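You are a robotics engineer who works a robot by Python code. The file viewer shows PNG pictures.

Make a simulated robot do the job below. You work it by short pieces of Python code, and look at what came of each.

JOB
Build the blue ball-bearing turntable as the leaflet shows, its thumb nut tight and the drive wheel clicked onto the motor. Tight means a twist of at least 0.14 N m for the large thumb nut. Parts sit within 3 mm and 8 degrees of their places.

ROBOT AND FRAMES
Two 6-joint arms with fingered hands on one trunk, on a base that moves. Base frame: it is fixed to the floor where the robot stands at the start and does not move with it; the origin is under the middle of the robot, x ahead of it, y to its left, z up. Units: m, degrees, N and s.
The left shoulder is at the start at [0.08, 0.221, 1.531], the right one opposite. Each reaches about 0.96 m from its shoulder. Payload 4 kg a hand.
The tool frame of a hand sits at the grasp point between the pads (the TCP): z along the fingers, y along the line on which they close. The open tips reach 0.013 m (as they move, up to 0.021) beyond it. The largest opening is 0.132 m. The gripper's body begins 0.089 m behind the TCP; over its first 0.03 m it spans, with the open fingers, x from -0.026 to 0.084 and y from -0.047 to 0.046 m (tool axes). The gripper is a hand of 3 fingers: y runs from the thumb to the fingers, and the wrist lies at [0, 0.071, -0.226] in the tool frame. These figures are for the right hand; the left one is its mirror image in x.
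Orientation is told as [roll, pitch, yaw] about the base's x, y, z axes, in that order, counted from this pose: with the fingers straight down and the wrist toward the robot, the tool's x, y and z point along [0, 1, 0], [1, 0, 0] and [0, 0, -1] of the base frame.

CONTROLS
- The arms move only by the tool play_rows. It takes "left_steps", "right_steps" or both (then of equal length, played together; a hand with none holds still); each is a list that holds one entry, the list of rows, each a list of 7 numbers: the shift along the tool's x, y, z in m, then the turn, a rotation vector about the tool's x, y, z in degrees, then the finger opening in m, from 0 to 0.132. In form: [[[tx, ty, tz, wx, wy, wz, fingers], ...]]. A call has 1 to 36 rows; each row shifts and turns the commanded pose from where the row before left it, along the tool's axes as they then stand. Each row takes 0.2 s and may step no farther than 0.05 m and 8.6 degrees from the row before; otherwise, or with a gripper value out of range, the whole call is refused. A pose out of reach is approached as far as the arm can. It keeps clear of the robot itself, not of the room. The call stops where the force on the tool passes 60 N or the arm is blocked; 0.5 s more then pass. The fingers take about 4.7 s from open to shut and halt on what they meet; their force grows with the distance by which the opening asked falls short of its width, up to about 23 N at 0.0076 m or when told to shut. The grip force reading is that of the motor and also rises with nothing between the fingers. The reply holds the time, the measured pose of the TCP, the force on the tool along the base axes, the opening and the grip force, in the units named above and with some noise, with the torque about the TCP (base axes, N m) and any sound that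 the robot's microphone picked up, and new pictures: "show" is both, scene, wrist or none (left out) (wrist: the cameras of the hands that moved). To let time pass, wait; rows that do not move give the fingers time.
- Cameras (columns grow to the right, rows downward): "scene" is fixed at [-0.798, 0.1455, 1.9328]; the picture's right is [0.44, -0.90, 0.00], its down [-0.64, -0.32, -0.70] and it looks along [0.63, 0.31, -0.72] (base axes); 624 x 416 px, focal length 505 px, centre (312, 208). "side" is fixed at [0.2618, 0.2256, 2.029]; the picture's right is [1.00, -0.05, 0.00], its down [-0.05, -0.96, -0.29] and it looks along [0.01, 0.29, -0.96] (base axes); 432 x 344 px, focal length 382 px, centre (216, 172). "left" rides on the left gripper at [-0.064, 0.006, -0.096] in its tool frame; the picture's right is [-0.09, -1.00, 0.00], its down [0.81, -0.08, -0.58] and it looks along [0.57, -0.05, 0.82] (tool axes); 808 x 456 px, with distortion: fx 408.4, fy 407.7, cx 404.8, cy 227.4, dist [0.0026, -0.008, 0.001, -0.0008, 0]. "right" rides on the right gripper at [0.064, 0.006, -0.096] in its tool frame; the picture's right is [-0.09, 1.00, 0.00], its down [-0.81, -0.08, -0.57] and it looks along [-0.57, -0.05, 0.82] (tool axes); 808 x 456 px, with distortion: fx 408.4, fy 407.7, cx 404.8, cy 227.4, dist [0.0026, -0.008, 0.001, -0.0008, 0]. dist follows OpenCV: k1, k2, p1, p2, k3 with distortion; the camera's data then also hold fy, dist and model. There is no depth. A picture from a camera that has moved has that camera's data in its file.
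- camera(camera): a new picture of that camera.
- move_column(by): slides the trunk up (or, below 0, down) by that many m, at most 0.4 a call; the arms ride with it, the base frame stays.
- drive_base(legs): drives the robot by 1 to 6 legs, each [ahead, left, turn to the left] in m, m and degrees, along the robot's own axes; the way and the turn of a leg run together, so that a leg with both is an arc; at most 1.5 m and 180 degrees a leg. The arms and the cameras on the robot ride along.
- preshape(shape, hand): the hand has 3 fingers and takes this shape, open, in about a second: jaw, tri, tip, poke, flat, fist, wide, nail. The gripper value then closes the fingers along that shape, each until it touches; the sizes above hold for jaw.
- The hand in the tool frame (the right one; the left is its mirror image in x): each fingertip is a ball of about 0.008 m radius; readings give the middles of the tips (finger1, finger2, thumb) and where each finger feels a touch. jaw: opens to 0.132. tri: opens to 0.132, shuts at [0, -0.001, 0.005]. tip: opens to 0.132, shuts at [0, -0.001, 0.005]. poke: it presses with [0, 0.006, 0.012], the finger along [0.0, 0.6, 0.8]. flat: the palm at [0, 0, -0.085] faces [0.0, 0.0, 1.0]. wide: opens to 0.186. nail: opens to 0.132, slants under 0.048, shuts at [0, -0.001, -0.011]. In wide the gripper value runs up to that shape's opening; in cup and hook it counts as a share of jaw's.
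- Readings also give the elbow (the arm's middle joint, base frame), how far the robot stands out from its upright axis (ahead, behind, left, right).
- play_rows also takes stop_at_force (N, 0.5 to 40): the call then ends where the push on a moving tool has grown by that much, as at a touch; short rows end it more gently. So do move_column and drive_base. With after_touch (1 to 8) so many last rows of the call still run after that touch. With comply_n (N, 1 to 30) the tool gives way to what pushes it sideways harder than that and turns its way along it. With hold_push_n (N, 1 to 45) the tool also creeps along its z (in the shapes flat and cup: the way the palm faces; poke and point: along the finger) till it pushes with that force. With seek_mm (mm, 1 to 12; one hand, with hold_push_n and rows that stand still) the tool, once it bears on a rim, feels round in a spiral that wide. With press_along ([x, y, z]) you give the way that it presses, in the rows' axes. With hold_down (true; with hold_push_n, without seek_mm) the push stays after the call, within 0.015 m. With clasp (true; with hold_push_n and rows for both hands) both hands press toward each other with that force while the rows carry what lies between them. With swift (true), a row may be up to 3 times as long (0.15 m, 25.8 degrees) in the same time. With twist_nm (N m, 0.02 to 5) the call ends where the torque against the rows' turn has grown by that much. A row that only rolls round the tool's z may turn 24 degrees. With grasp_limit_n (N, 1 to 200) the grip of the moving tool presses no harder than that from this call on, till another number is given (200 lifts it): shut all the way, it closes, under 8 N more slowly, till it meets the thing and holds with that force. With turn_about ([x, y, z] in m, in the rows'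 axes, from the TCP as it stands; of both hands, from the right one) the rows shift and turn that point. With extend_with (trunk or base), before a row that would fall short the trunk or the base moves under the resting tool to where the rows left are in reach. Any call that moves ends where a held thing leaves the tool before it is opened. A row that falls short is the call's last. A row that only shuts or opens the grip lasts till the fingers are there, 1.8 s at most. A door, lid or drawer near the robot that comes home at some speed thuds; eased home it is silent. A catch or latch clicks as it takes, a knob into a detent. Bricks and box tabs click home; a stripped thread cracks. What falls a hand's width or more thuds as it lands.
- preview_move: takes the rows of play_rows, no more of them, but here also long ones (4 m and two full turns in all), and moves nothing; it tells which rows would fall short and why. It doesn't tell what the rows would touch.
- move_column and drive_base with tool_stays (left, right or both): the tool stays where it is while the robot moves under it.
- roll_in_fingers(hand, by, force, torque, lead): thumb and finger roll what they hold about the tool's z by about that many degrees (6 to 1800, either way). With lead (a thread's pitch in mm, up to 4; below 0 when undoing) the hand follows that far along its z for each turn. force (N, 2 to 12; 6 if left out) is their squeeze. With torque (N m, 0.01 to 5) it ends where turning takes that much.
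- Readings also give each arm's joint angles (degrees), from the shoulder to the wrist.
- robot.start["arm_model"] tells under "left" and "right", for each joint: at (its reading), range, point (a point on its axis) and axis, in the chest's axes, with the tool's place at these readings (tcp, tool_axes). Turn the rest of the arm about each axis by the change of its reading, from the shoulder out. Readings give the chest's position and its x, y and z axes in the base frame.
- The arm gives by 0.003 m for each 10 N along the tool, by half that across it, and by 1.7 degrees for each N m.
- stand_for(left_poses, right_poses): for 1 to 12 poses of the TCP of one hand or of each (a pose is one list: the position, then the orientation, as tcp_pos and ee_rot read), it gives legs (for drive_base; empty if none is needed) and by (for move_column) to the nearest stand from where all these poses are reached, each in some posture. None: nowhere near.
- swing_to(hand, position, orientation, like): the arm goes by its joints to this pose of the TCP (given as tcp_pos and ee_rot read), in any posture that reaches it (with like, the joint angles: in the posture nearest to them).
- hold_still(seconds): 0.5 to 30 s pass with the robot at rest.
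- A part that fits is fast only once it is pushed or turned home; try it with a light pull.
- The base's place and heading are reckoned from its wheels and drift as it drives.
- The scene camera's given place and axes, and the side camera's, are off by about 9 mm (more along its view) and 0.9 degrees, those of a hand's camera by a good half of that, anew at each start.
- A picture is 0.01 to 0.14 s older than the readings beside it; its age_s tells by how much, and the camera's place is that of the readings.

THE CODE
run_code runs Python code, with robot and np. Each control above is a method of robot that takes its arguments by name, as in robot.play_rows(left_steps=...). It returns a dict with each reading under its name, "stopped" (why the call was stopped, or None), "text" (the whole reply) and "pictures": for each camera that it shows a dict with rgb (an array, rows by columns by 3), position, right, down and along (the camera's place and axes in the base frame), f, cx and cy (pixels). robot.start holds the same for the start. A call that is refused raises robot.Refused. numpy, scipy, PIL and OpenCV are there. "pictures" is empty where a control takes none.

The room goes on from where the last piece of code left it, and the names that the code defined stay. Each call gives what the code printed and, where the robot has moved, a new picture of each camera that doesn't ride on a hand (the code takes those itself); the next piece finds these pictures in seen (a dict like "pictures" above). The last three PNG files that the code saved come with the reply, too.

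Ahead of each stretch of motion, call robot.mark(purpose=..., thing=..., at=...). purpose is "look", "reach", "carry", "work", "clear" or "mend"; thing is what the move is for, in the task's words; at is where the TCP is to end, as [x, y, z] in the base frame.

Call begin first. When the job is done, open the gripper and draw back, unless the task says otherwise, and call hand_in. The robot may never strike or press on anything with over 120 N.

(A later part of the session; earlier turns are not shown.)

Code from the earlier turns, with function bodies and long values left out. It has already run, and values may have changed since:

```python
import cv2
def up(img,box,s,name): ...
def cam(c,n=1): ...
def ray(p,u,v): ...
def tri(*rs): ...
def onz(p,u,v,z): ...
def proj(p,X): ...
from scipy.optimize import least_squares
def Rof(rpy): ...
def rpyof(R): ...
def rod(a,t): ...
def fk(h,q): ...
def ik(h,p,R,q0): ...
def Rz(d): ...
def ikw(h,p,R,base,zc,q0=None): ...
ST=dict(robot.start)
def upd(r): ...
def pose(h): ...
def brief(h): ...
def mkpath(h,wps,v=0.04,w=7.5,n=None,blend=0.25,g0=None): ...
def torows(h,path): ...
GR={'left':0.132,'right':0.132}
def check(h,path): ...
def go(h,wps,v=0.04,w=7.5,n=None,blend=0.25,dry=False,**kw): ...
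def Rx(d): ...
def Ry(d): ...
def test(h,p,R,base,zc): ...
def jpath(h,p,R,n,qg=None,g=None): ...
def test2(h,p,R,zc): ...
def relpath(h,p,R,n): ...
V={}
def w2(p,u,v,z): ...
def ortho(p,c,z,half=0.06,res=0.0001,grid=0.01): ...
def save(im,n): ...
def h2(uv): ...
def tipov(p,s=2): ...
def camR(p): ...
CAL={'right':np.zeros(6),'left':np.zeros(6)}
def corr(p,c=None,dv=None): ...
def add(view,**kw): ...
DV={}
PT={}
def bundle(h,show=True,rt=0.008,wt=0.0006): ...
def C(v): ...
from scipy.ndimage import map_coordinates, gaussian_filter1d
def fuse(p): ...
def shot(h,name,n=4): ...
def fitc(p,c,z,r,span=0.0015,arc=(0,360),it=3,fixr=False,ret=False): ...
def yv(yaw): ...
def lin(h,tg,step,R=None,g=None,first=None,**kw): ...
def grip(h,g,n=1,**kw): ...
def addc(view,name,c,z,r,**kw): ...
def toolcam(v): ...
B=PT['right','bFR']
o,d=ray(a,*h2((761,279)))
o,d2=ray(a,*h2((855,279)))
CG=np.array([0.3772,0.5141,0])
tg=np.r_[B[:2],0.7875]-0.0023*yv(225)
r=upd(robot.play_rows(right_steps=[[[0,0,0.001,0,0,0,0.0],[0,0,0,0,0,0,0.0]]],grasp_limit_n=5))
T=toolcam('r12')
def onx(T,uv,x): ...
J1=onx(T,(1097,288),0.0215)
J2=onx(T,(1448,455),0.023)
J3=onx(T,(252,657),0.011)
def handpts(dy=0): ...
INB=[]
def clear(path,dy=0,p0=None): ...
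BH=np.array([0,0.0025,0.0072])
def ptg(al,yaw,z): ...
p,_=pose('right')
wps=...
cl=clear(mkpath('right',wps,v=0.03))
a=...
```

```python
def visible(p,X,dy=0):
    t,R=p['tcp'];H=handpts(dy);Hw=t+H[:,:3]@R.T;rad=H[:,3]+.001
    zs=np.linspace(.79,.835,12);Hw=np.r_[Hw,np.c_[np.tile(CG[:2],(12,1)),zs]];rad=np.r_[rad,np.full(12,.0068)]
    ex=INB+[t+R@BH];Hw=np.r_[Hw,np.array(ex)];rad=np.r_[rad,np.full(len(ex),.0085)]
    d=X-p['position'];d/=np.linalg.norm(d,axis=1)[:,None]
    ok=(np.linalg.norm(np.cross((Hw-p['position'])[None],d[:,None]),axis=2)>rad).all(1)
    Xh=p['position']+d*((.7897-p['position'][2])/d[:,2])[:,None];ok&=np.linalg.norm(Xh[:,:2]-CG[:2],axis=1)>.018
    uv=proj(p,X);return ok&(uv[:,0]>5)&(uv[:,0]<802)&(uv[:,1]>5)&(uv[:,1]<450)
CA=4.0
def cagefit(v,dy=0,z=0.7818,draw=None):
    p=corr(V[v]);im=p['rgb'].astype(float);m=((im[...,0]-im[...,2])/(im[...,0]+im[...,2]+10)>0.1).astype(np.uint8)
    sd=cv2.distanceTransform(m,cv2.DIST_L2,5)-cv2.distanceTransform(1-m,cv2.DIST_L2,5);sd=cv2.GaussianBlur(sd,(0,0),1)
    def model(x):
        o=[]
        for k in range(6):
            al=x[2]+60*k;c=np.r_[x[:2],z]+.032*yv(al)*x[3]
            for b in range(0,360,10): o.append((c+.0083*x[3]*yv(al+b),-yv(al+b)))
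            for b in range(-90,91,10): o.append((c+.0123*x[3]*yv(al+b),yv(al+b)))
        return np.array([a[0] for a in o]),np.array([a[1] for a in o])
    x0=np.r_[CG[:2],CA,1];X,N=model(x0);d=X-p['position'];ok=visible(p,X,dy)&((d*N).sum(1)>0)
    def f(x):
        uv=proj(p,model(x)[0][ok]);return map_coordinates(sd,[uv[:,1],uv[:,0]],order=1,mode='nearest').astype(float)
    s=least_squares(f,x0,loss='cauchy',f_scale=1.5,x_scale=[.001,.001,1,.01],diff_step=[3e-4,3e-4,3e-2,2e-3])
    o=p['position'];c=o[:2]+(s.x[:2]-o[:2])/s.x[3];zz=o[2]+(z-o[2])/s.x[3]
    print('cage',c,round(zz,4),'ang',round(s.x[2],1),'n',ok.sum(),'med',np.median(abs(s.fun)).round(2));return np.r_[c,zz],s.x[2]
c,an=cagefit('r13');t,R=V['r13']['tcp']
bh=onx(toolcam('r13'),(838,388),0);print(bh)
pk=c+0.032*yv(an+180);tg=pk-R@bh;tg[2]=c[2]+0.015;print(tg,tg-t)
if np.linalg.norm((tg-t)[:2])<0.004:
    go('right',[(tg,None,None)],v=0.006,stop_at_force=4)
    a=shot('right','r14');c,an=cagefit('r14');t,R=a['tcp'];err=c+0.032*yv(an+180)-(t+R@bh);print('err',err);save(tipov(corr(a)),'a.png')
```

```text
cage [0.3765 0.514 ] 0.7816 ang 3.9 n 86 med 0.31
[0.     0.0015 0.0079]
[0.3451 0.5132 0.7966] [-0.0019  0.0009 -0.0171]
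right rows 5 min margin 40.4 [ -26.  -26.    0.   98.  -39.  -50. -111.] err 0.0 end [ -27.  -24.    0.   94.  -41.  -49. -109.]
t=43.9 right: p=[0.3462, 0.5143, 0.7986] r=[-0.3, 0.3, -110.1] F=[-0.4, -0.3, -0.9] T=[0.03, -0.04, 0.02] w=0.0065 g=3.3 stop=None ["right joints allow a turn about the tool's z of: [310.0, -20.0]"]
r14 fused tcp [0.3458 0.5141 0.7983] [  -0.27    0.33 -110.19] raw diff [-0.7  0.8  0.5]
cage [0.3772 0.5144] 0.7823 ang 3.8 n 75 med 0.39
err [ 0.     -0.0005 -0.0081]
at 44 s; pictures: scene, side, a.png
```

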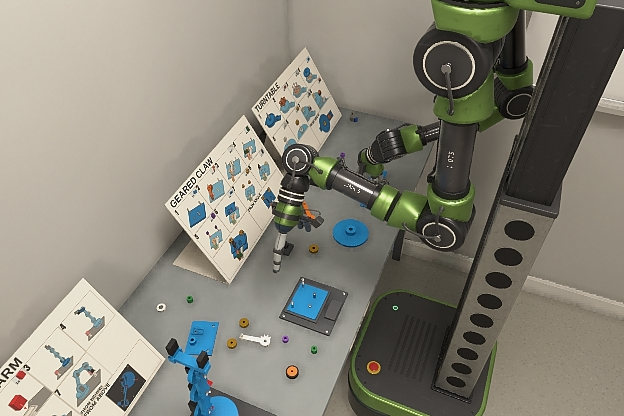

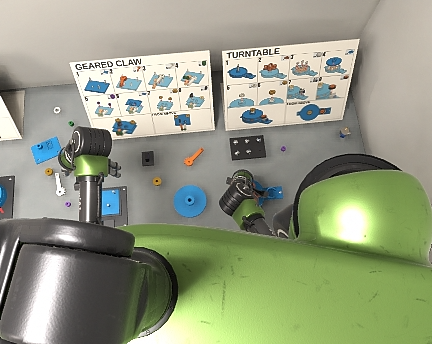

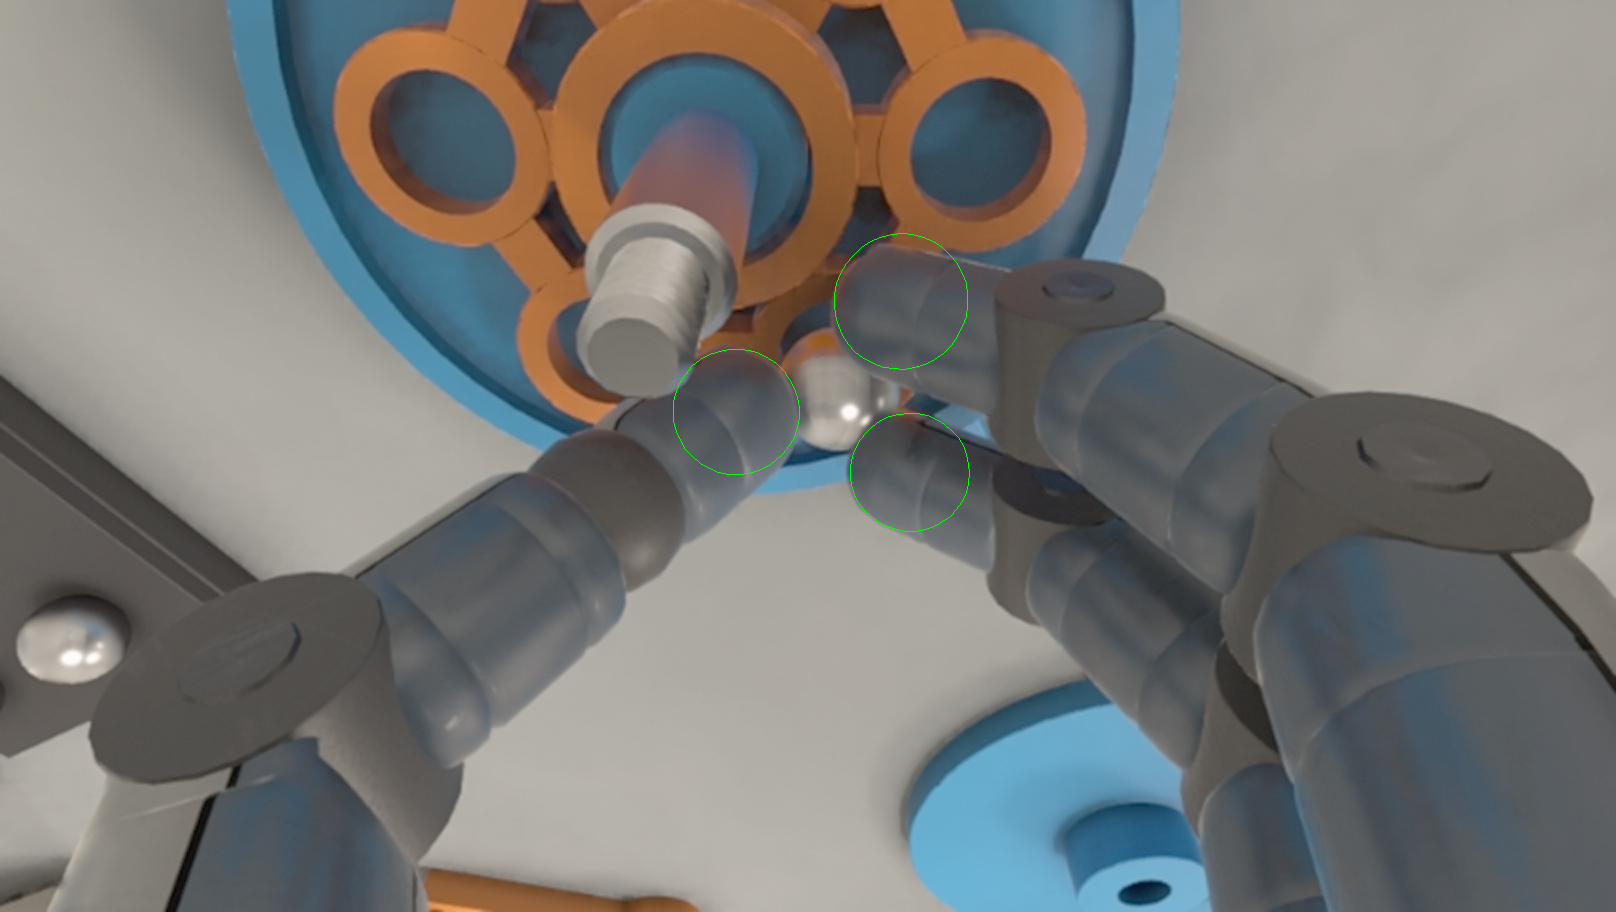

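```python
r=upd(robot.play_rows(right_steps=[[[0,0,0.001,0,0,0,0.0],[0,0,0,0,0,0,0.015]]]));GR['right']=0.015;brief('right');print(r.get('right_touch'))
a=shot('right','r15');save(tipov(corr(a)),'a.png');cagefit('r15',.004);print(onx(toolcam('r15'),(838,370),0))
```

```text
t=45.3 right: p=[0.346, 0.5141, 0.7967] r=[-0.3, 0.3, -110.1] F=[0.1, 0.7, 0.1] T=[0.01, 0.0, -0.01] w=0.0145 g=0.0 stop=None ["right joints allow a turn about the tool's z of: [310.0, -20.0]"]
None
r15 fused tcp [0.345  0.5147 0.7962] [  -0.32    0.36 -110.13] raw diff [-2.2 -0.3  0.9]
cage [0.3766 0.5145] 0.7817 ang 3.6 n 79 med 0.49
[0.     0.0017 0.0127]
at 45 s; pictures: scene, side, a.png
```

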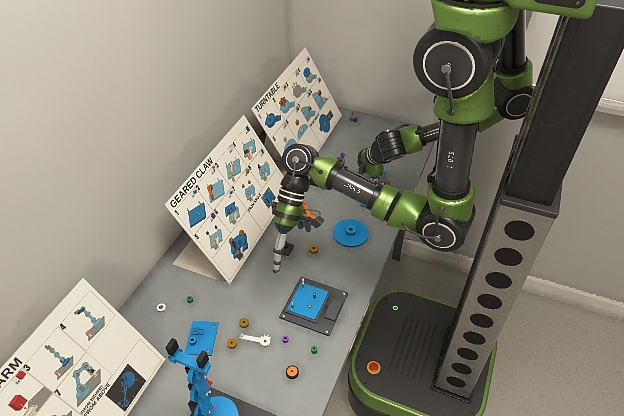

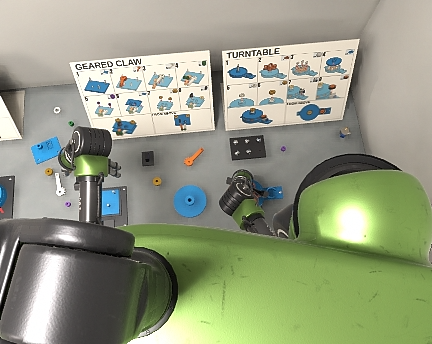

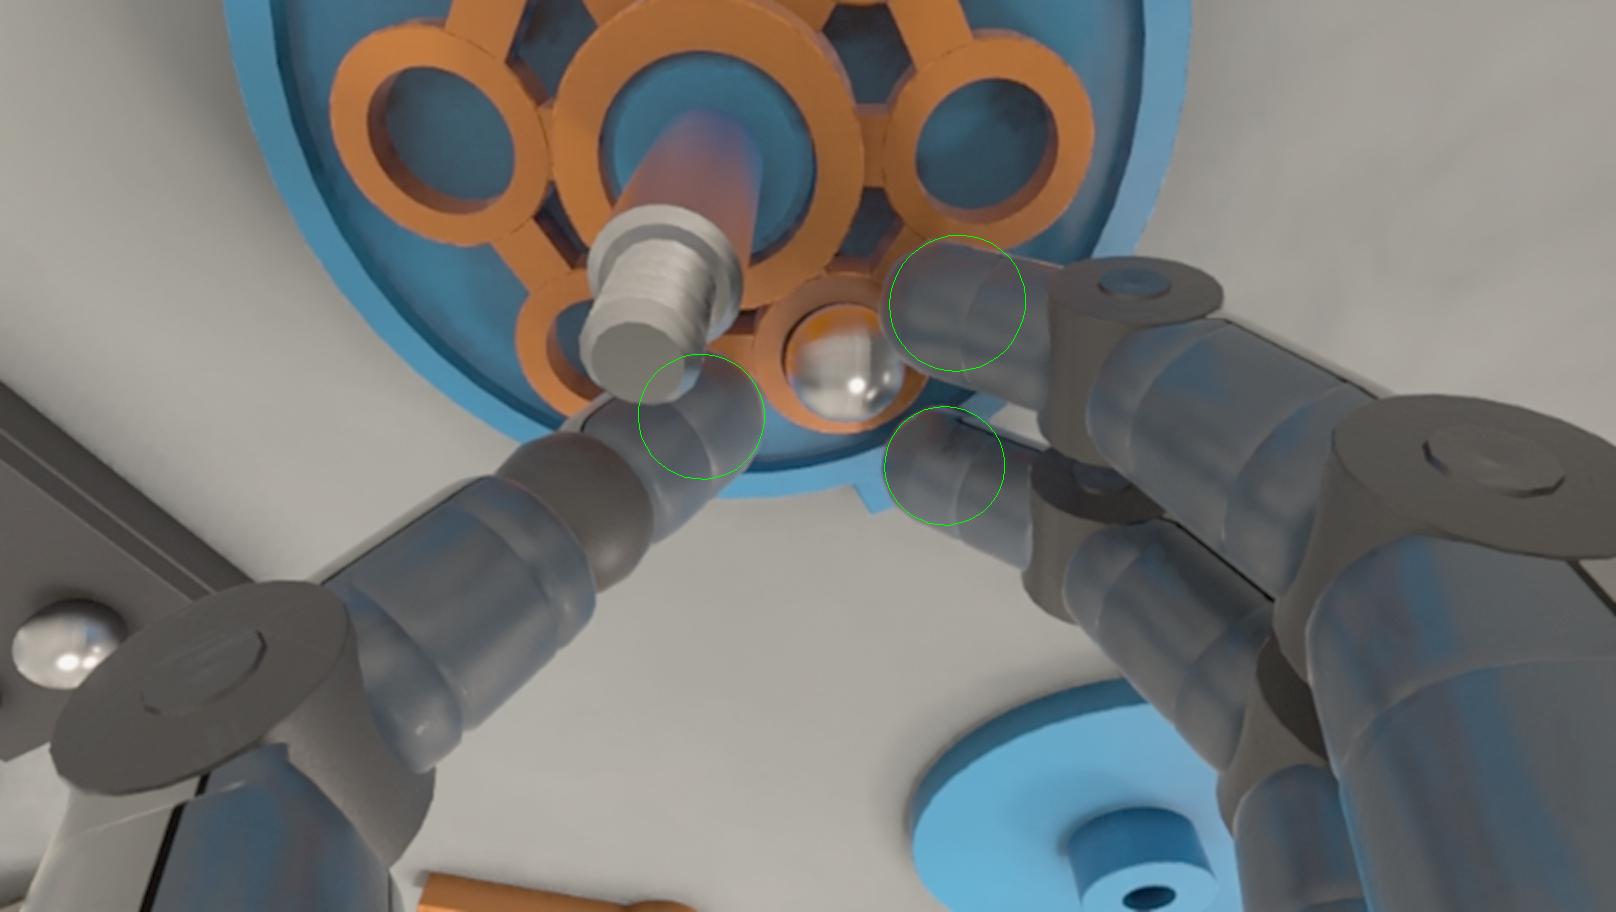

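```python
INB.append(CG+0.032*yv(184)+[0,0,0.7835])
_hp=handpts
def handpts(dy=0): return np.r_[_hp(dy),[[0,0.002,0.008,0.008]]]
def fl(x): return [round(float(a),4) for a in x]
NV=[16]
def nshot(h):
    n=f'{h[0]}{NV[0]}';NV[0]+=1;shot(h,n,2);return n
def crop(v,box=(250,40,590,300),s=2.4):
    im=V[v]['rgb'][box[1]:box[3],box[0]:box[2]];im=cv2.resize(im,None,fx=s,fy=s,interpolation=cv2.INTER_CUBIC);return np.clip((im/255.)**.6*255,0,255).astype(np.uint8)
def fetch(i,name,yaw,vias):
    B=PT['right',name];tg=np.r_[B[:2],0.7872]-0.002*yv(yaw);p,_=pose('right')
    wps=[(p+[0,0,0.016],None,None,0.012)]+vias+[(tg+[0,-0.008,0.045],Rof([0,0,yaw]),0.022),(tg+[0,0,0.018],None,None,0.018)]
    cl=clear(mkpath('right',wps,v=0.035),.006);print(cl);assert cl['post']>3
    robot.mark(purpose='reach',thing=f'steel ball {i}',at=fl(tg))
    go('right',wps,v=0.035);v0=nshot('right')
    r=go('right',[(tg,Rof([0,0,yaw]),None)],v=0.006,stop_at_force=4);v1=nshot('right');t,R=pose('right');e=R.T@(tg-t);print('err tool',e)
    assert np.linalg.norm(e[:2])<0.0025
    dz=0 if r['stopped'] else float(np.clip(e[2],0,0.002))
    r=upd(robot.play_rows(right_steps=[[[float(e[0])*.6,float(e[1])*.6,dz,0,0,0,0.0],[0,0,0,0,0,0,0.0]]],grasp_limit_n=5));GR['right']=0.0;brief('right');print(r.get('right_touch'))
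    v2=nshot('right');save(np.hstack([crop(v1),crop(v2)]),'a.png')
    assert r.get('right_touch') and all(x is not None for x in r['right_touch']) and 0.004<r['right_gripper_width']<0.011
def bring(i,al,yaw,vias,z=0.815):
    p,_=pose('right')
    wps=[(p+[0,0,0.012],None,None,0.007),(p+[0,-0.008,0.042],None,None,0.02)]+vias+[(ptg(al,yaw,z),Rof([0,0,yaw]),None,0.018)]
    cl=clear(mkpath('right',wps,v=0.03));print(cl);assert cl['post']>3
    robot.mark(purpose='carry',thing=f'steel ball {i}',at=fl(ptg(al,yaw,0.797)))
    go('right',wps,v=0.03);v=nshot('right');save(tipov(corr(V[v])),'b.png');return v
fetch(2,'bFM',232,[((0.345,0.57,0.835),None,None)])
v=bring(2,4,268,[((0.418,0.57,0.835),Rof([0,0,264]),None),((0.416,0.53,0.83),Rof([0,0,268]),None,0.02)],z=0.817)
```

```text
{'post': 13.1, 'hub': 8.0, 'ball': -5.7}
right rows 9 min margin 41.3 [ -26.  -25.    0.   97.  -39.  -50. -112.] err 0.0 end [  -8.   -4.    0.   79.  -38.  -53. -114.]
t=47.6 right: p=[0.3921, 0.6667, 0.8044] r=[0.2, -0.1, -127.7] F=[0.1, 0.6, -0.2] T=[0.02, -0.04, -0.03] w=0.0225 g=0.1 stop=None ["right joints allow a turn about the tool's z of: [310.0, -30.0]"]
r16 fused tcp [0.3916 0.6672 0.8042] [   0.3    -0.07 -127.8 ] raw diff [-1.6  0.   0.3]
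right rows 5 min margin 58.5 [  -9.   -3.    0.   78.  -38.  -53. -113.] err 0.0 end [  -8.   -3.    0.   74.  -39.  -50. -111.]
t=49.1 right: p=[0.3934, 0.665, 0.7876] r=[-0.1, 0.2, -128.2] F=[0.1, 0.1, 0.4] T=[-0.02, 0.02, 0.01] w=0.0225 g=0.1 stop=None ["right joints allow a turn about the tool's z of: [310.0, -30.0]"]
r17 fused tcp [0.3926 0.665  0.7883] [  -0.12    0.12 -128.28] raw diff [-1.3  0.9 -1.4]
err tool [-0.0011 -0.0008  0.0011]
t=50.0 right: p=[0.3928, 0.6659, 0.7879] r=[-0.1, 0.2, -128.2] F=[-0.6, 0.0, 0.4] T=[-0.02, 0.0, 0.02] w=0.0062 g=0.2 stop=None ["right joints allow a turn about the tool's z of: [310.0, -30.0]"]
[None, [-0.0068, 0.0073, 0.0086], [-0.0016, -0.0048, 0.0071]]
r18 fused tcp [0.3926 0.6661 0.7875] [  -0.08    0.18 -128.28] raw diff [-0.5 -0.   0.8]
Traceback (most recent call last):
  File "code34", line 29, in <module>
    fetch(2,'bFM',232,[((0.345,0.57,0.835),None,None)])
    ~~~~~^^^^^^^^^^^^^^^^^^^^^^^^^^^^^^^^^^^^^^^^^^^^^^
  File "code34", line 22, in fetch
    assert r.get('right_touch') and all(x is not None for x in r['right_touch']) and 0.004<r['right_gripper_width']<0.011
           ^^^^^^^^^^^^^^^^^^^^^^^^^^^^^^^^^^^^^^^^^^^^^^^^^^^^^^^^^^^^^^^^^^^^^^^^^^^^^^^^^^^^^^^^^^^^^^^^^^^^^^^^^^^^^^
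AssertionError
at 50 s; pictures: scene, side, a.png
```

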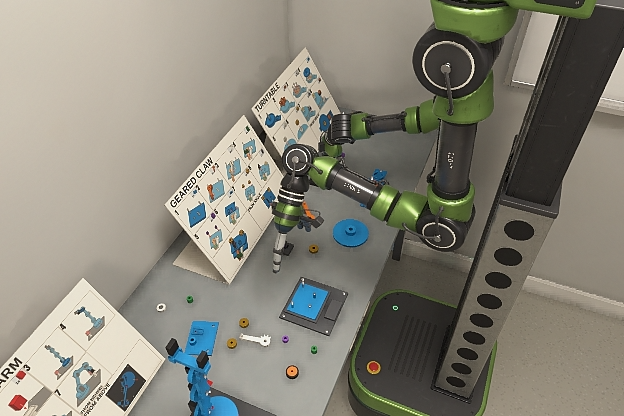

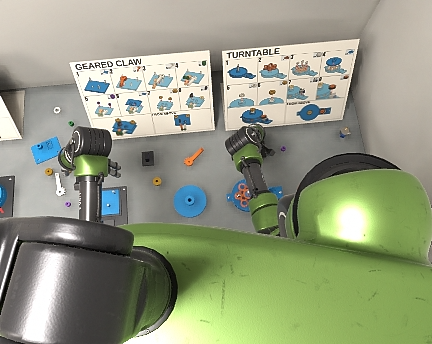

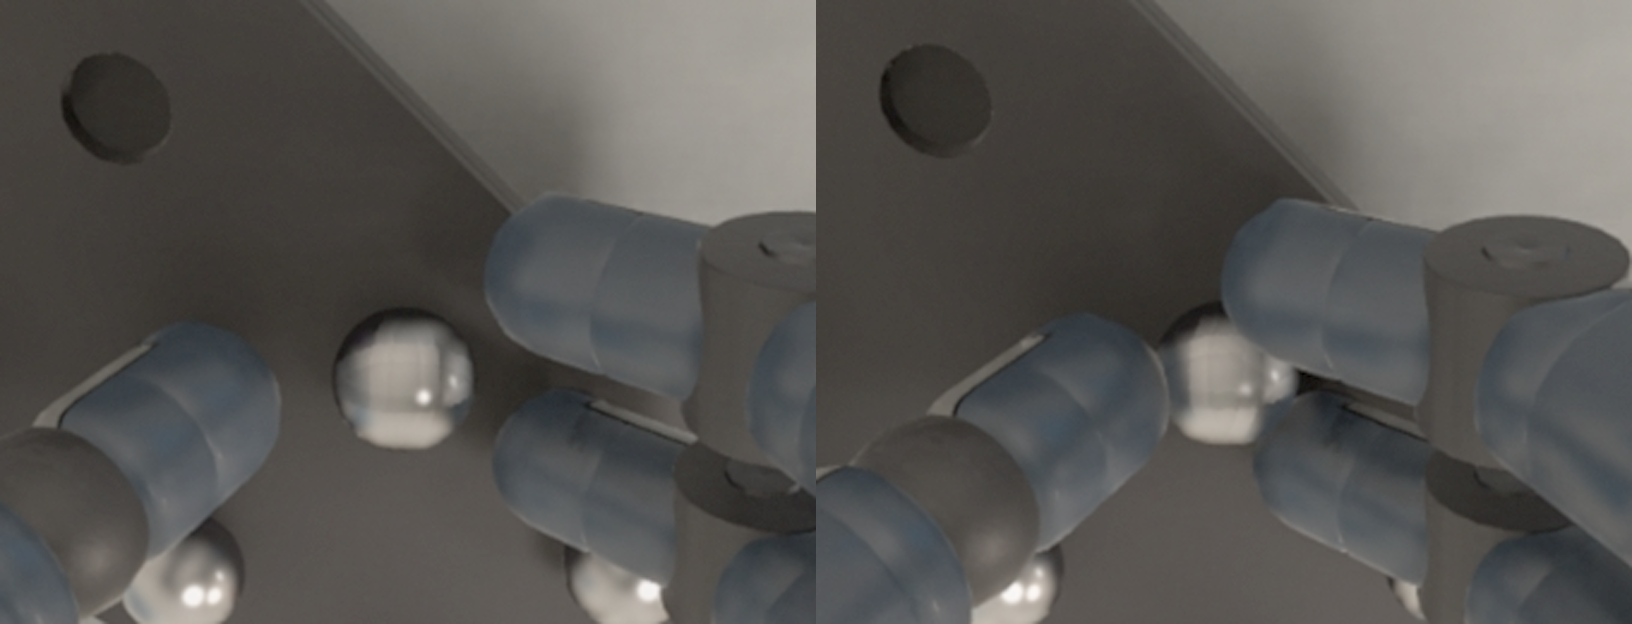

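```python
r=upd(robot.play_rows(right_steps=[[[0,0,0.0007,0,0,0,0.0],[0,0,0,0,0,0,0.0]]]));brief('right');print(r.get('right_touch'))
v2=nshot('right');save(np.hstack([crop('r12'),crop(v2)]),'a.png')
assert r.get('right_touch') and all(x is not None for x in r['right_touch']) and r['right_grasp_force']>3 and r['right_gripper_width']>0.004
v=bring(2,4,268,[((0.418,0.57,0.835),Rof([0,0,264]),None),((0.416,0.53,0.83),Rof([0,0,268]),None,0.02)],z=0.817)
```

```text
t=51.1 right: p=[0.393, 0.6661, 0.7874] r=[-0.1, 0.2, -128.2] F=[0.9, -1.2, 0.1] T=[-0.02, 0.0, -0.01] w=0.0059 g=3.3 stop=None ["right joints allow a turn about the tool's z of: [310.0, -30.0]"]
[[0.0056, 0.0059, 0.0073], [-0.0072, 0.0087, 0.0068], [-0.0015, -0.0055, 0.0058]]
r19 fused tcp [0.3928 0.6664 0.787 ] [  -0.07    0.17 -128.29] raw diff [-0.7 -0.1  0.7]
{'post': 6.8, 'hub': 14.6, 'ball': 43.3}
right rows 13 min margin -3.8 [   3.  -28.    0.  102.   -3.  -35. -176.] err 0.0 end [   0.  -29.    0.  101.   -5.  -32. -172.]
NOT RUN right hand would fall short: row 11 (row 11: joint 6 at its end (1 is at the shoulder); short by 0.018 m and 2.0 degrees; another posture of the arm reaches the last pose; with extend_with the robot looks for a place from which the rows are in reach)
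right fingertips at the last pose, as now bent (base frame): [[0.422, 0.51, 0.812], [0.398, 0.506, 0.812], [0.41, 0.53, 0.813]]
Traceback (most recent call last):
  File "code35", line 5, in <module>
    v=bring(2,4,268,[((0.418,0.57,0.835),Rof([0,0,264]),None),((0.416,0.53,0.83),Rof([0,0,268]),None,0.02)],z=0.817)
  File "code34", line 28, in bring
    go('right',wps,v=0.03);v=nshot('right');save(tipov(corr(V[v])),'b.png');return v
    ~~^^^^^^^^^^^^^^^^^^^^
  File "code6", line 57, in go
    raise RuntimeError('reach')
RuntimeError: reach
at 51 s; pictures: scene, side, a.png
```

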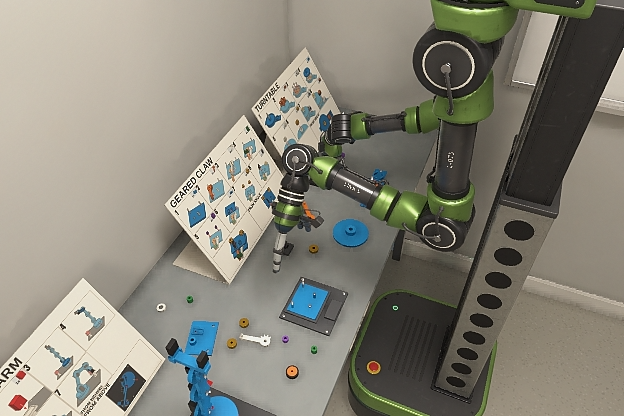

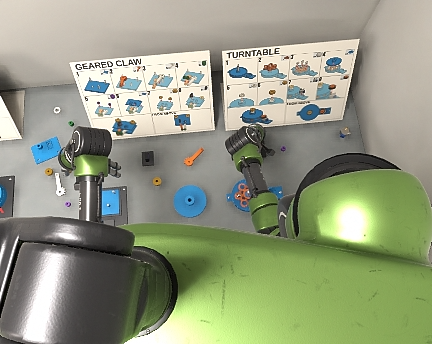

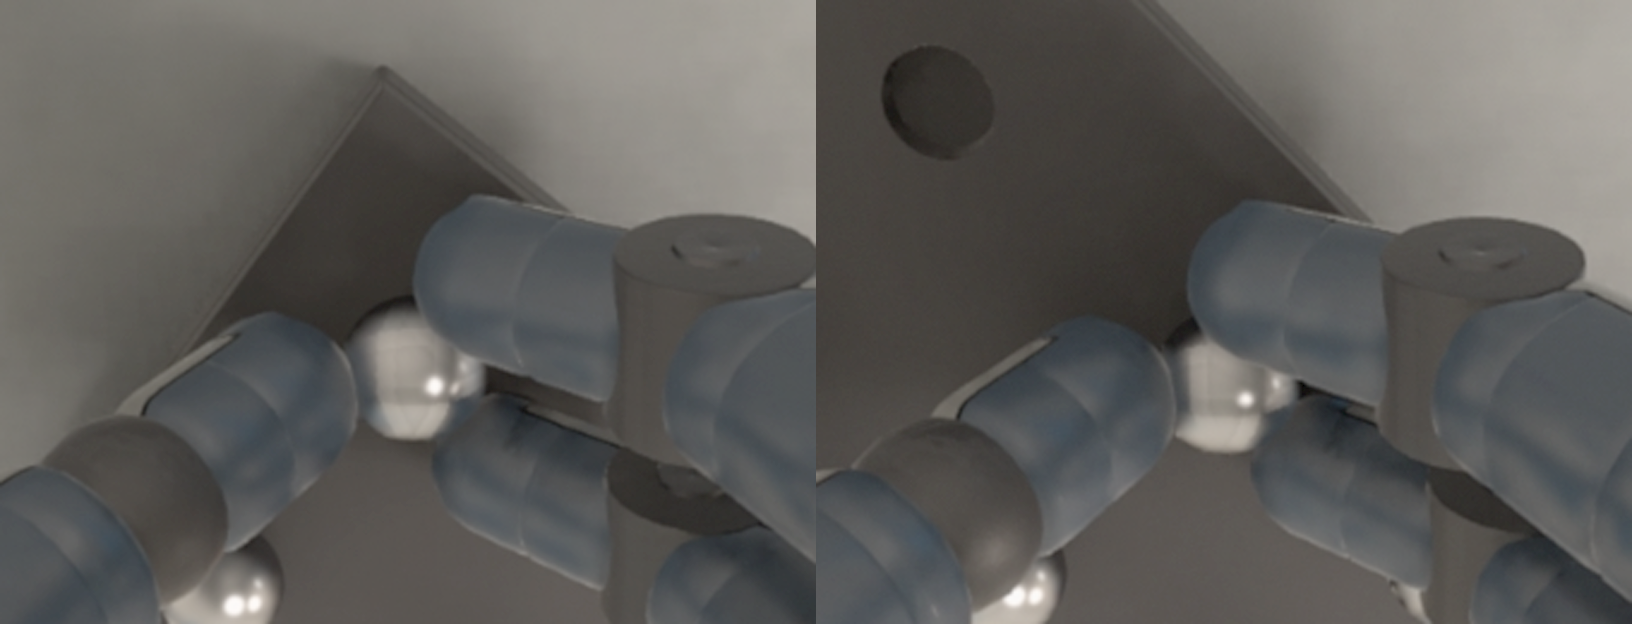

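```python
v=bring(2,4,264,[((0.416,0.57,0.835),Rof([0,0,256]),None),((0.414,0.53,0.83),Rof([0,0,261]),None,0.02)],z=0.817)
cagefit(v)
```

```text
{'post': 5.7, 'hub': 14.5, 'ball': 42.7}
right rows 11 min margin 9.5 [  -1.  -29.    0.  101.  -12.  -33. -163.] err 0.0 end [  -1.  -29.    0.  101.  -12.  -33. -163.]
t=52.4 right: p=[0.3941, 0.6518, 0.8258] r=[-0.1, 0.2, -127.1] F=[0.2, 1.2, 0.0] T=[-0.01, 0.0, -0.03] w=0.0003 g=5.2 stop=stopped in row 5 (right hand): the held thing left the tool; the commanded pose is now the measured one ["right joints allow a turn about the tool's z of: [130.0, -30.0]", 'stopped in row 5 (right hand): the held thing left the tool; the commanded pose is now the measured one']
r20 fused tcp [0.3935 0.6526 0.8252] [  -0.1     0.17 -127.17] raw diff [-1.9 -0.5  1.2]
cage [0.3784 0.5176] 0.7823 ang 5.7 n 3 med 0.0
at 52 s; pictures: scene, side, b.png
```

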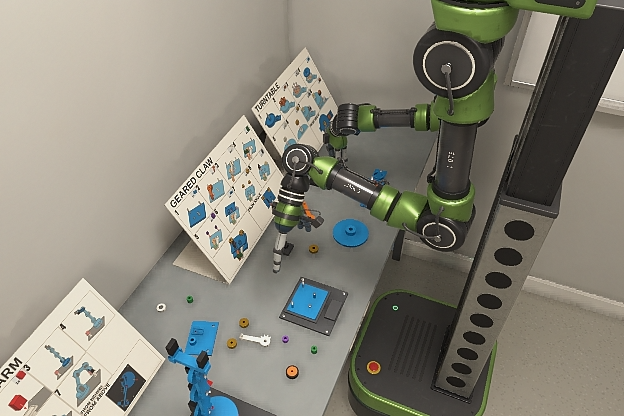

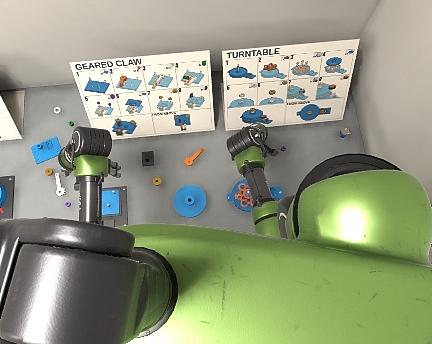

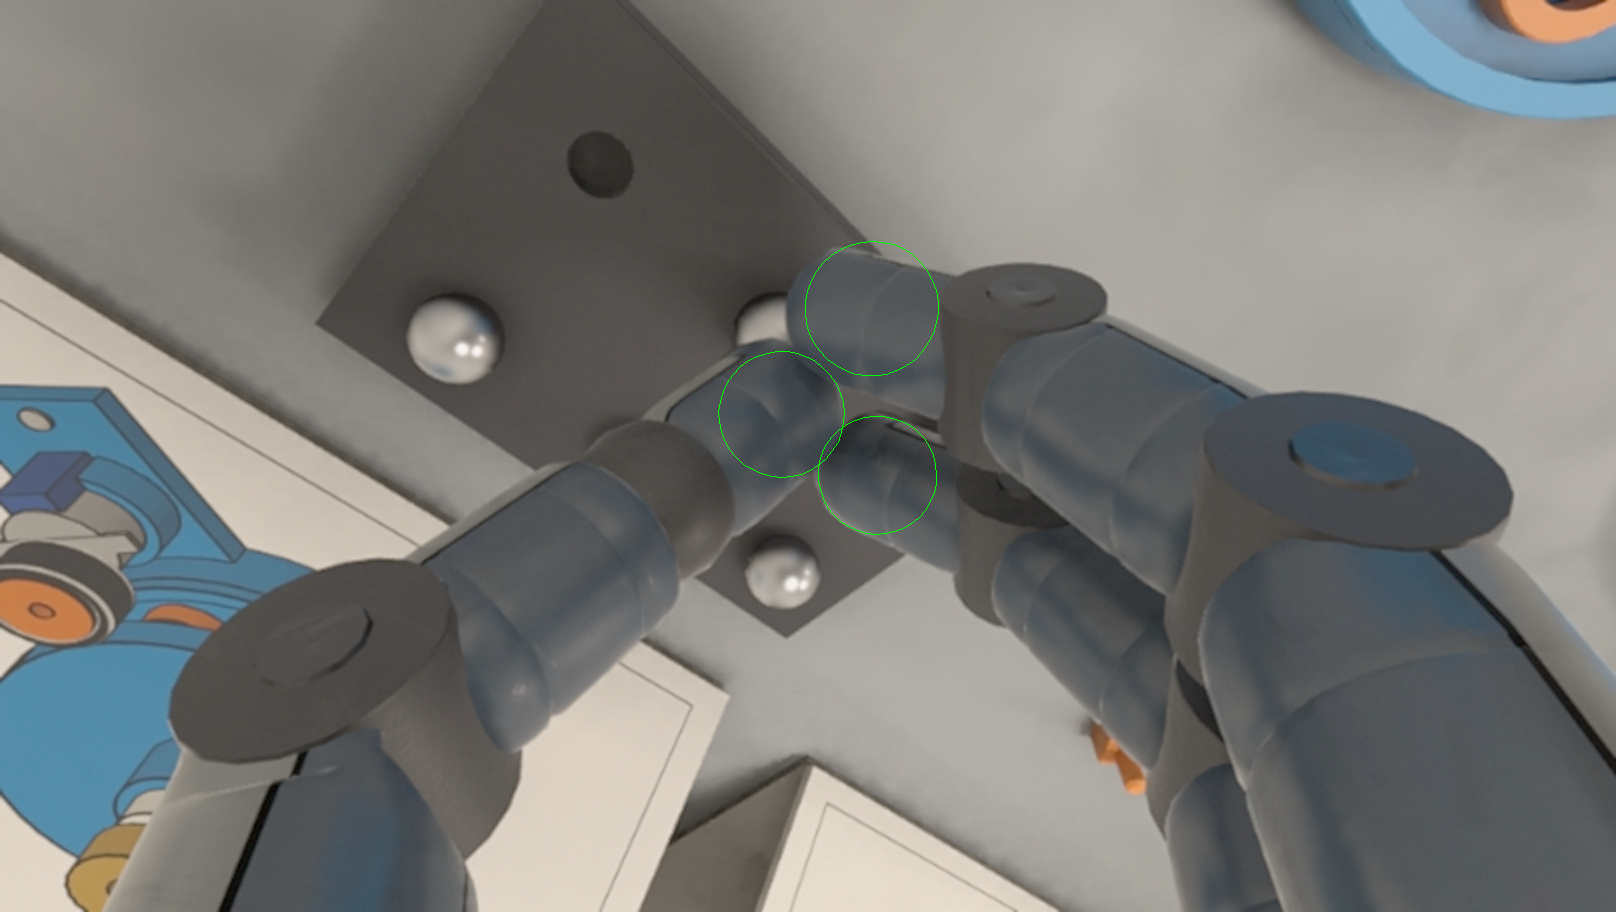

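```python
def Rb(yaw): return Rof([0,0,yaw])@Rx(-2.5)
B=PT['right','bFM'];yaw=232;tg=np.r_[B[:2],0.7872]-0.0023*yv(yaw)
robot.mark(purpose='mend',thing='steel ball 2',at=fl(tg))
go('right',[(tg+[0,0,0.02],Rb(yaw),0.021),(tg+[0,0,0.012],None,None,0.006)],v=0.008);v=nshot('right')
def ballpx(v,X):
    p=corr(V[v]);d=X-p['position'];D_=np.linalg.norm(d);d/=D_;e1=np.cross(d,p['down']);e1/=np.linalg.norm(e1);e2=np.cross(d,e1)
    q=dict(p);F=np.stack([e1,-e2,-d]);q['position']=F@(p['position']-X)
    for k in('right','down','along'): q[k]=F@p[k]
    return q,F
def ballov(v,Xs,box=(250,40,590,300),s=2.4):
    o=crop(v,box,s);p=corr(V[v])
    for X in Xs:
        q,F=ballpx(v,X);an=np.linspace(0,2*np.pi,50);uv=proj(q,np.c_[.00775*np.cos(an),.00775*np.sin(an),0*an])
        cv2.polylines(o,[np.round(((uv-box[:2]+.5)*s-.5)*16).astype(np.int32)],True,(0,255,0),1,cv2.LINE_AA,4)
    return o
save(ballov(v,[PT['right',k] for k in('bFM','bFL','bBM','bBR','bBL')],(150,40,650,380),3),'a.png')
```

```text
right rows 6 min margin 54.9 [  -8.   -4.    0.   81.  -34.  -54. -117.] err 0.0 end [  -7.   -3.    0.   77.  -35.  -53. -116.]
t=54.1 right: p=[0.3939, 0.6643, 0.7995] r=[0.0, -2.6, -128.1] F=[1.2, 0.0, -0.3] T=[-0.03, 0.03, 0.02] w=0.0201 g=0.0 stop=None ["right joints allow a turn about the tool's z of: [310.0, -30.0]"]
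r21 fused tcp [0.3936 0.6644 0.7995] [  -0.09   -2.6  -128.11] raw diff [-0.5  0.2  0.2]
at 54 s; pictures: scene, side, a.png
```

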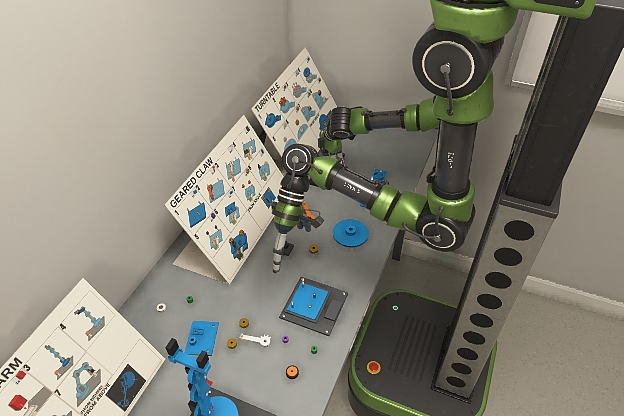

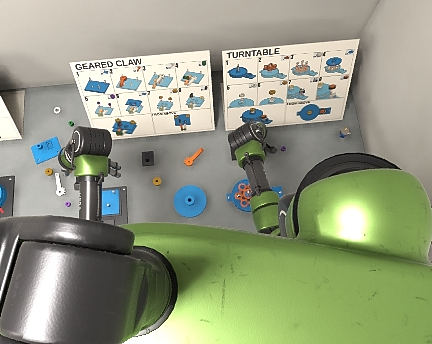

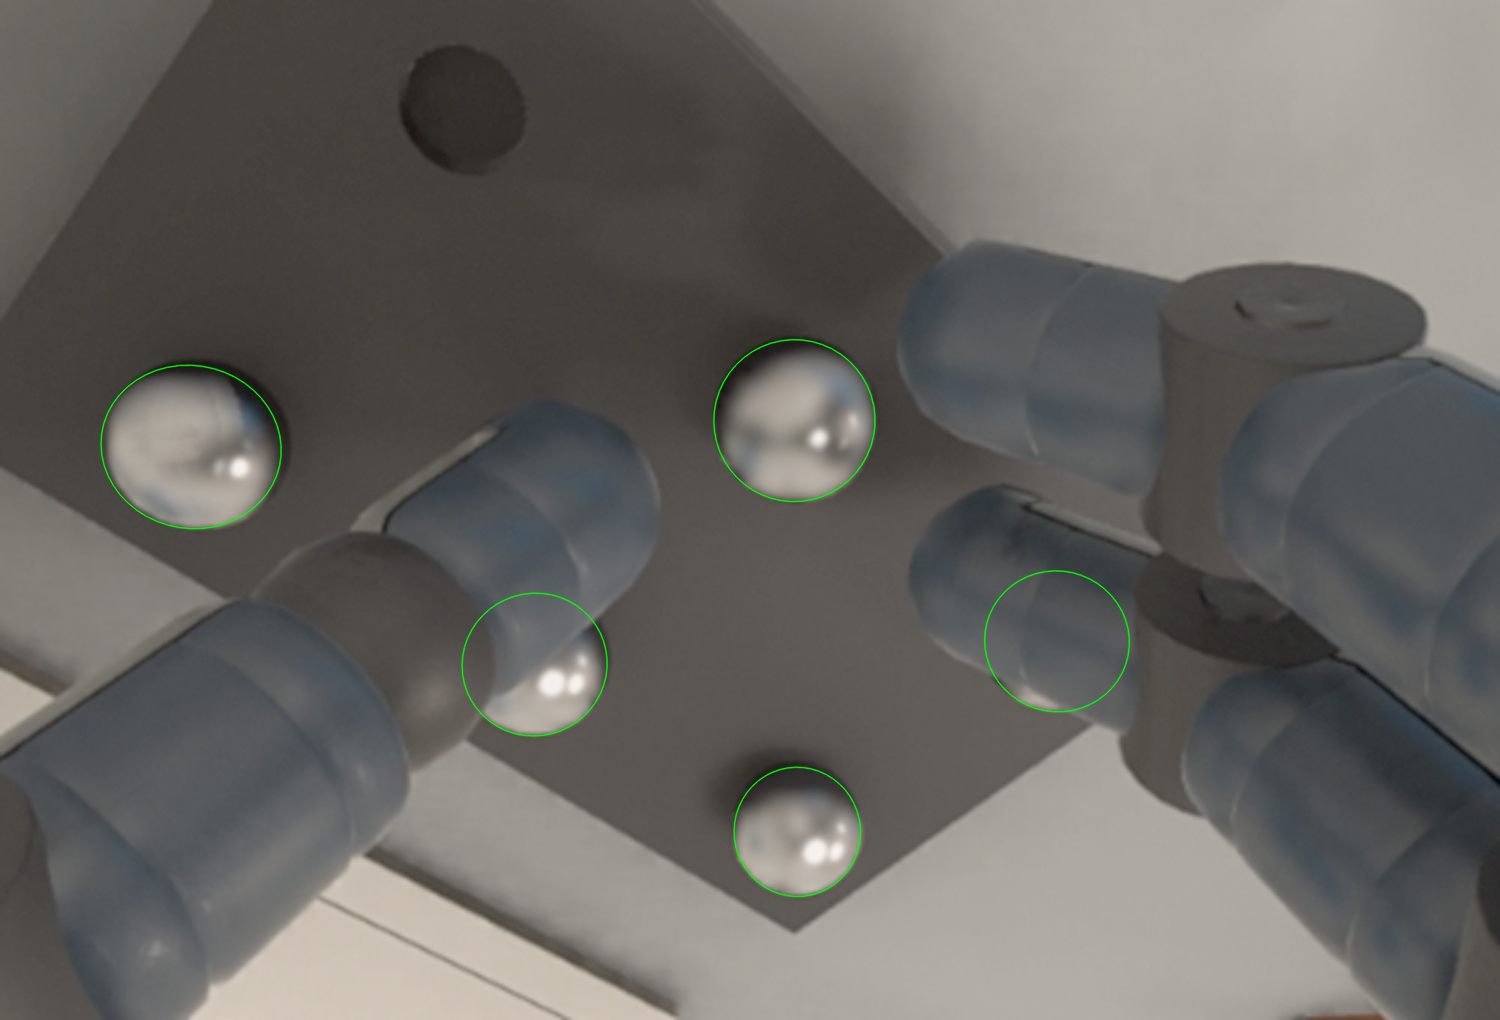

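```python
tg=B-Rb(yaw)@np.array([0.0002,0.002,0.0065]);print(tg)
lin('right',[tg[0],tg[1],0.782],0.0015,R=Rb(yaw),first=3,stop_at_force=3);v=nshot('right');t,R=pose('right');print(R.T@(B-t),ST['right_fingertips'],ST.get('right_touch'))
save(ballov(v,[PT['right',k] for k in('bFM','bFL','bBM','bBR','bBL')],(150,40,650,380),3),'a.png')
```

```text
[0.3922 0.6667 0.7862]
t=56.8 right: p=[0.3915, 0.668, 0.7881] r=[-0.1, -2.6, -128.0] F=[1.6, 0.2, -0.3] T=[-0.01, -0.01, 0.01] w=0.0209 g=0.1 stop=stopped in row 11 (right hand): the force on the tool changed by as much as was asked; the commanded pose now lies on the row's line, as far along as the tool got ["right joints allow a turn about the tool's z of: [310.0, -30.0]", "stopped in row 11 (right hand): the force on the tool changed by as much as was asked; the commanded pose now lies on the row's line, as far along as the tool got"]
r22 fused tcp [0.3906 0.6677 0.7881] [  -0.07   -2.52 -128.05] raw diff [-1.1  1.9  0. ]
[0.0021 0.0017 0.0084] [[0.0117, 0.0183, 0.0046], [-0.0119, 0.0184, 0.0054], [-0.0002, -0.0199, 0.0042]] [[0.0056, 0.0059, 0.0073], [-0.0072, 0.0087, 0.0068], [-0.0015, -0.0055, 0.0058]]
at 57 s; pictures: scene, side, a.png
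```

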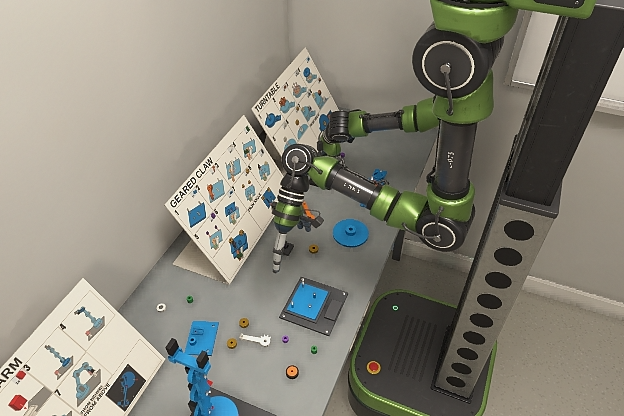

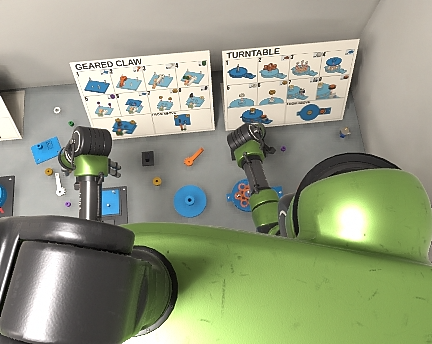

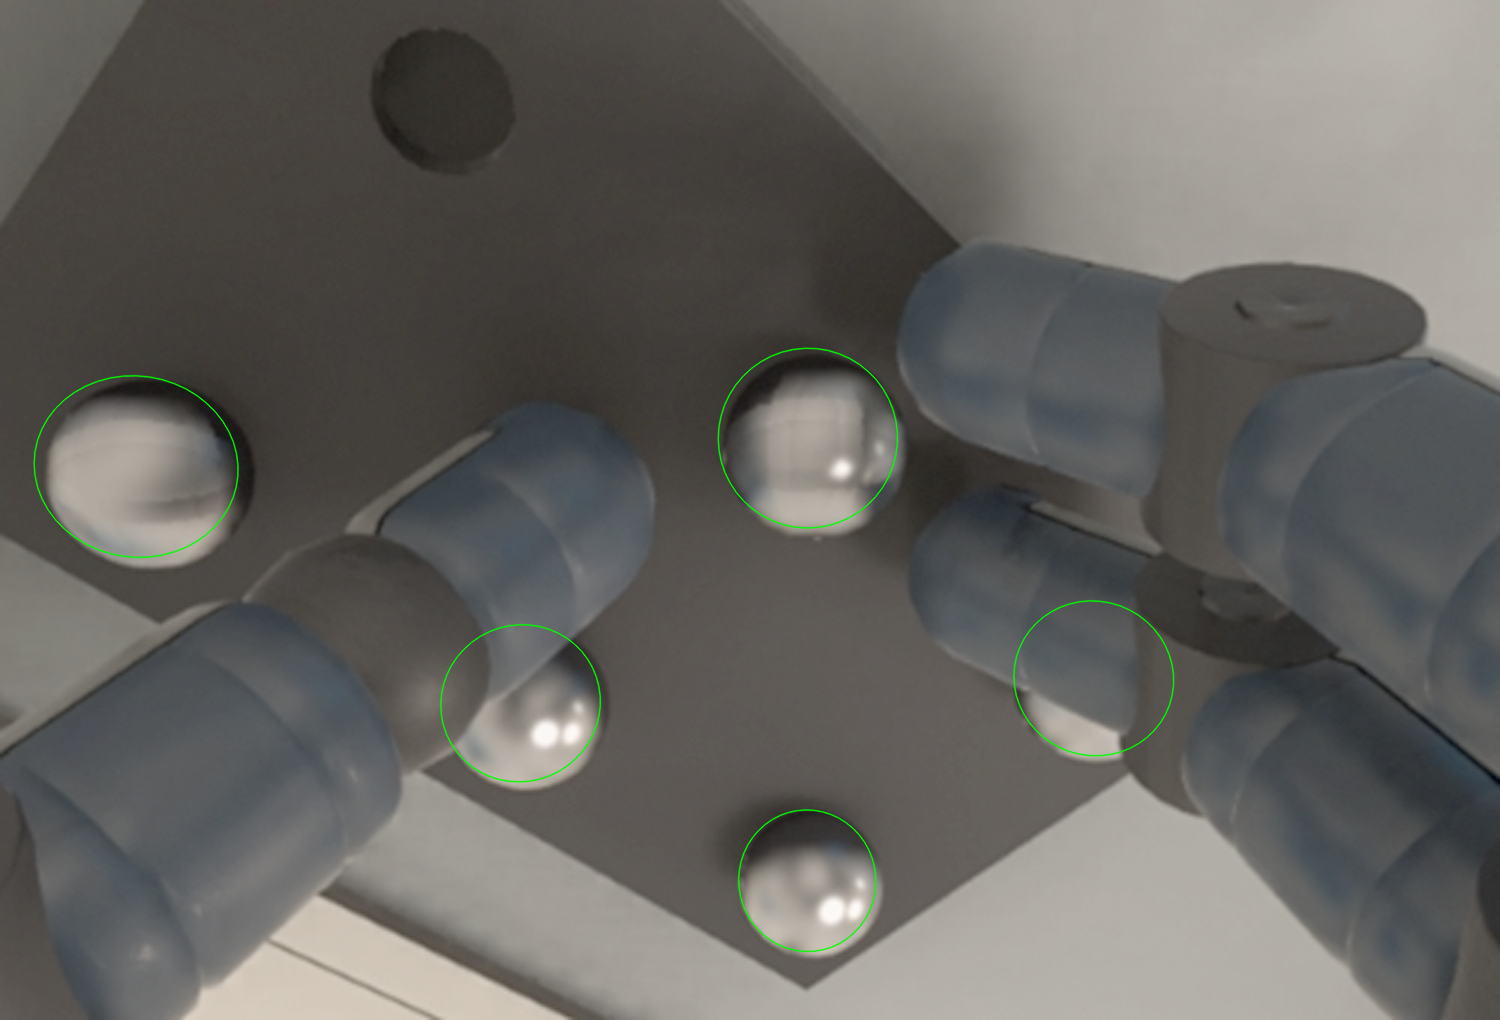

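```python
def upd(r):
    for k in('left_touch','right_touch'): ST.pop(k,None)
    for k,v in r.items():
        if k not in('pictures',): ST[k]=v
    return r
def rows(h,rs,**kw):
    r=upd(robot.play_rows(**{h+'_steps':[[[float(x) for x in a] for a in rs]]},**kw));GR[h]=rs[-1][6];brief(h);print('  tips',r[h+'_fingertips'],'touch',r.get(h+'_touch'),'meanF',r.get(h+'_mean force'));return r
r=rows('right',[[0.001,0,0.002,0,0,0,0.021]]+[[0,0,0,0,0,0,0.021]]*2+[[0,0,0,0,0,0,0.0]]*4,hold_push_n=3,grasp_limit_n=4)
v=nshot('right');t,R=pose('right');print(R.T@(B-t))
save(np.hstack([crop('r12'),ballov(v,[B])]),'a.png')
```

```text
t=59.2 right: p=[0.3918, 0.6666, 0.7867] r=[-0.2, -2.5, -128.1] F=[-0.2, -0.6, 3.7] T=[0.0, 0.0, 0.04] w=0.0048 g=4.1 stop=None ["right joints allow a turn about the tool's z of: [310.0, -30.0]"]
  tips [[0.0126, 0.0097, 0.0053], [-0.0129, 0.01, 0.0051], [0.0001, -0.0126, 0.0033]] touch [[0.0055, 0.0068, 0.0065], [-0.0053, 0.0068, 0.007], [0.0005, -0.0076, 0.0083]] meanF [-0.27, 0.21, 3.75]
r23 fused tcp [0.3916 0.6672 0.7868] [  -0.17   -2.52 -128.05] raw diff [-1.1 -0.8 -0.3]
[0.001  0.0021 0.0071]
at 59 s; pictures: scene, side, a.png
```

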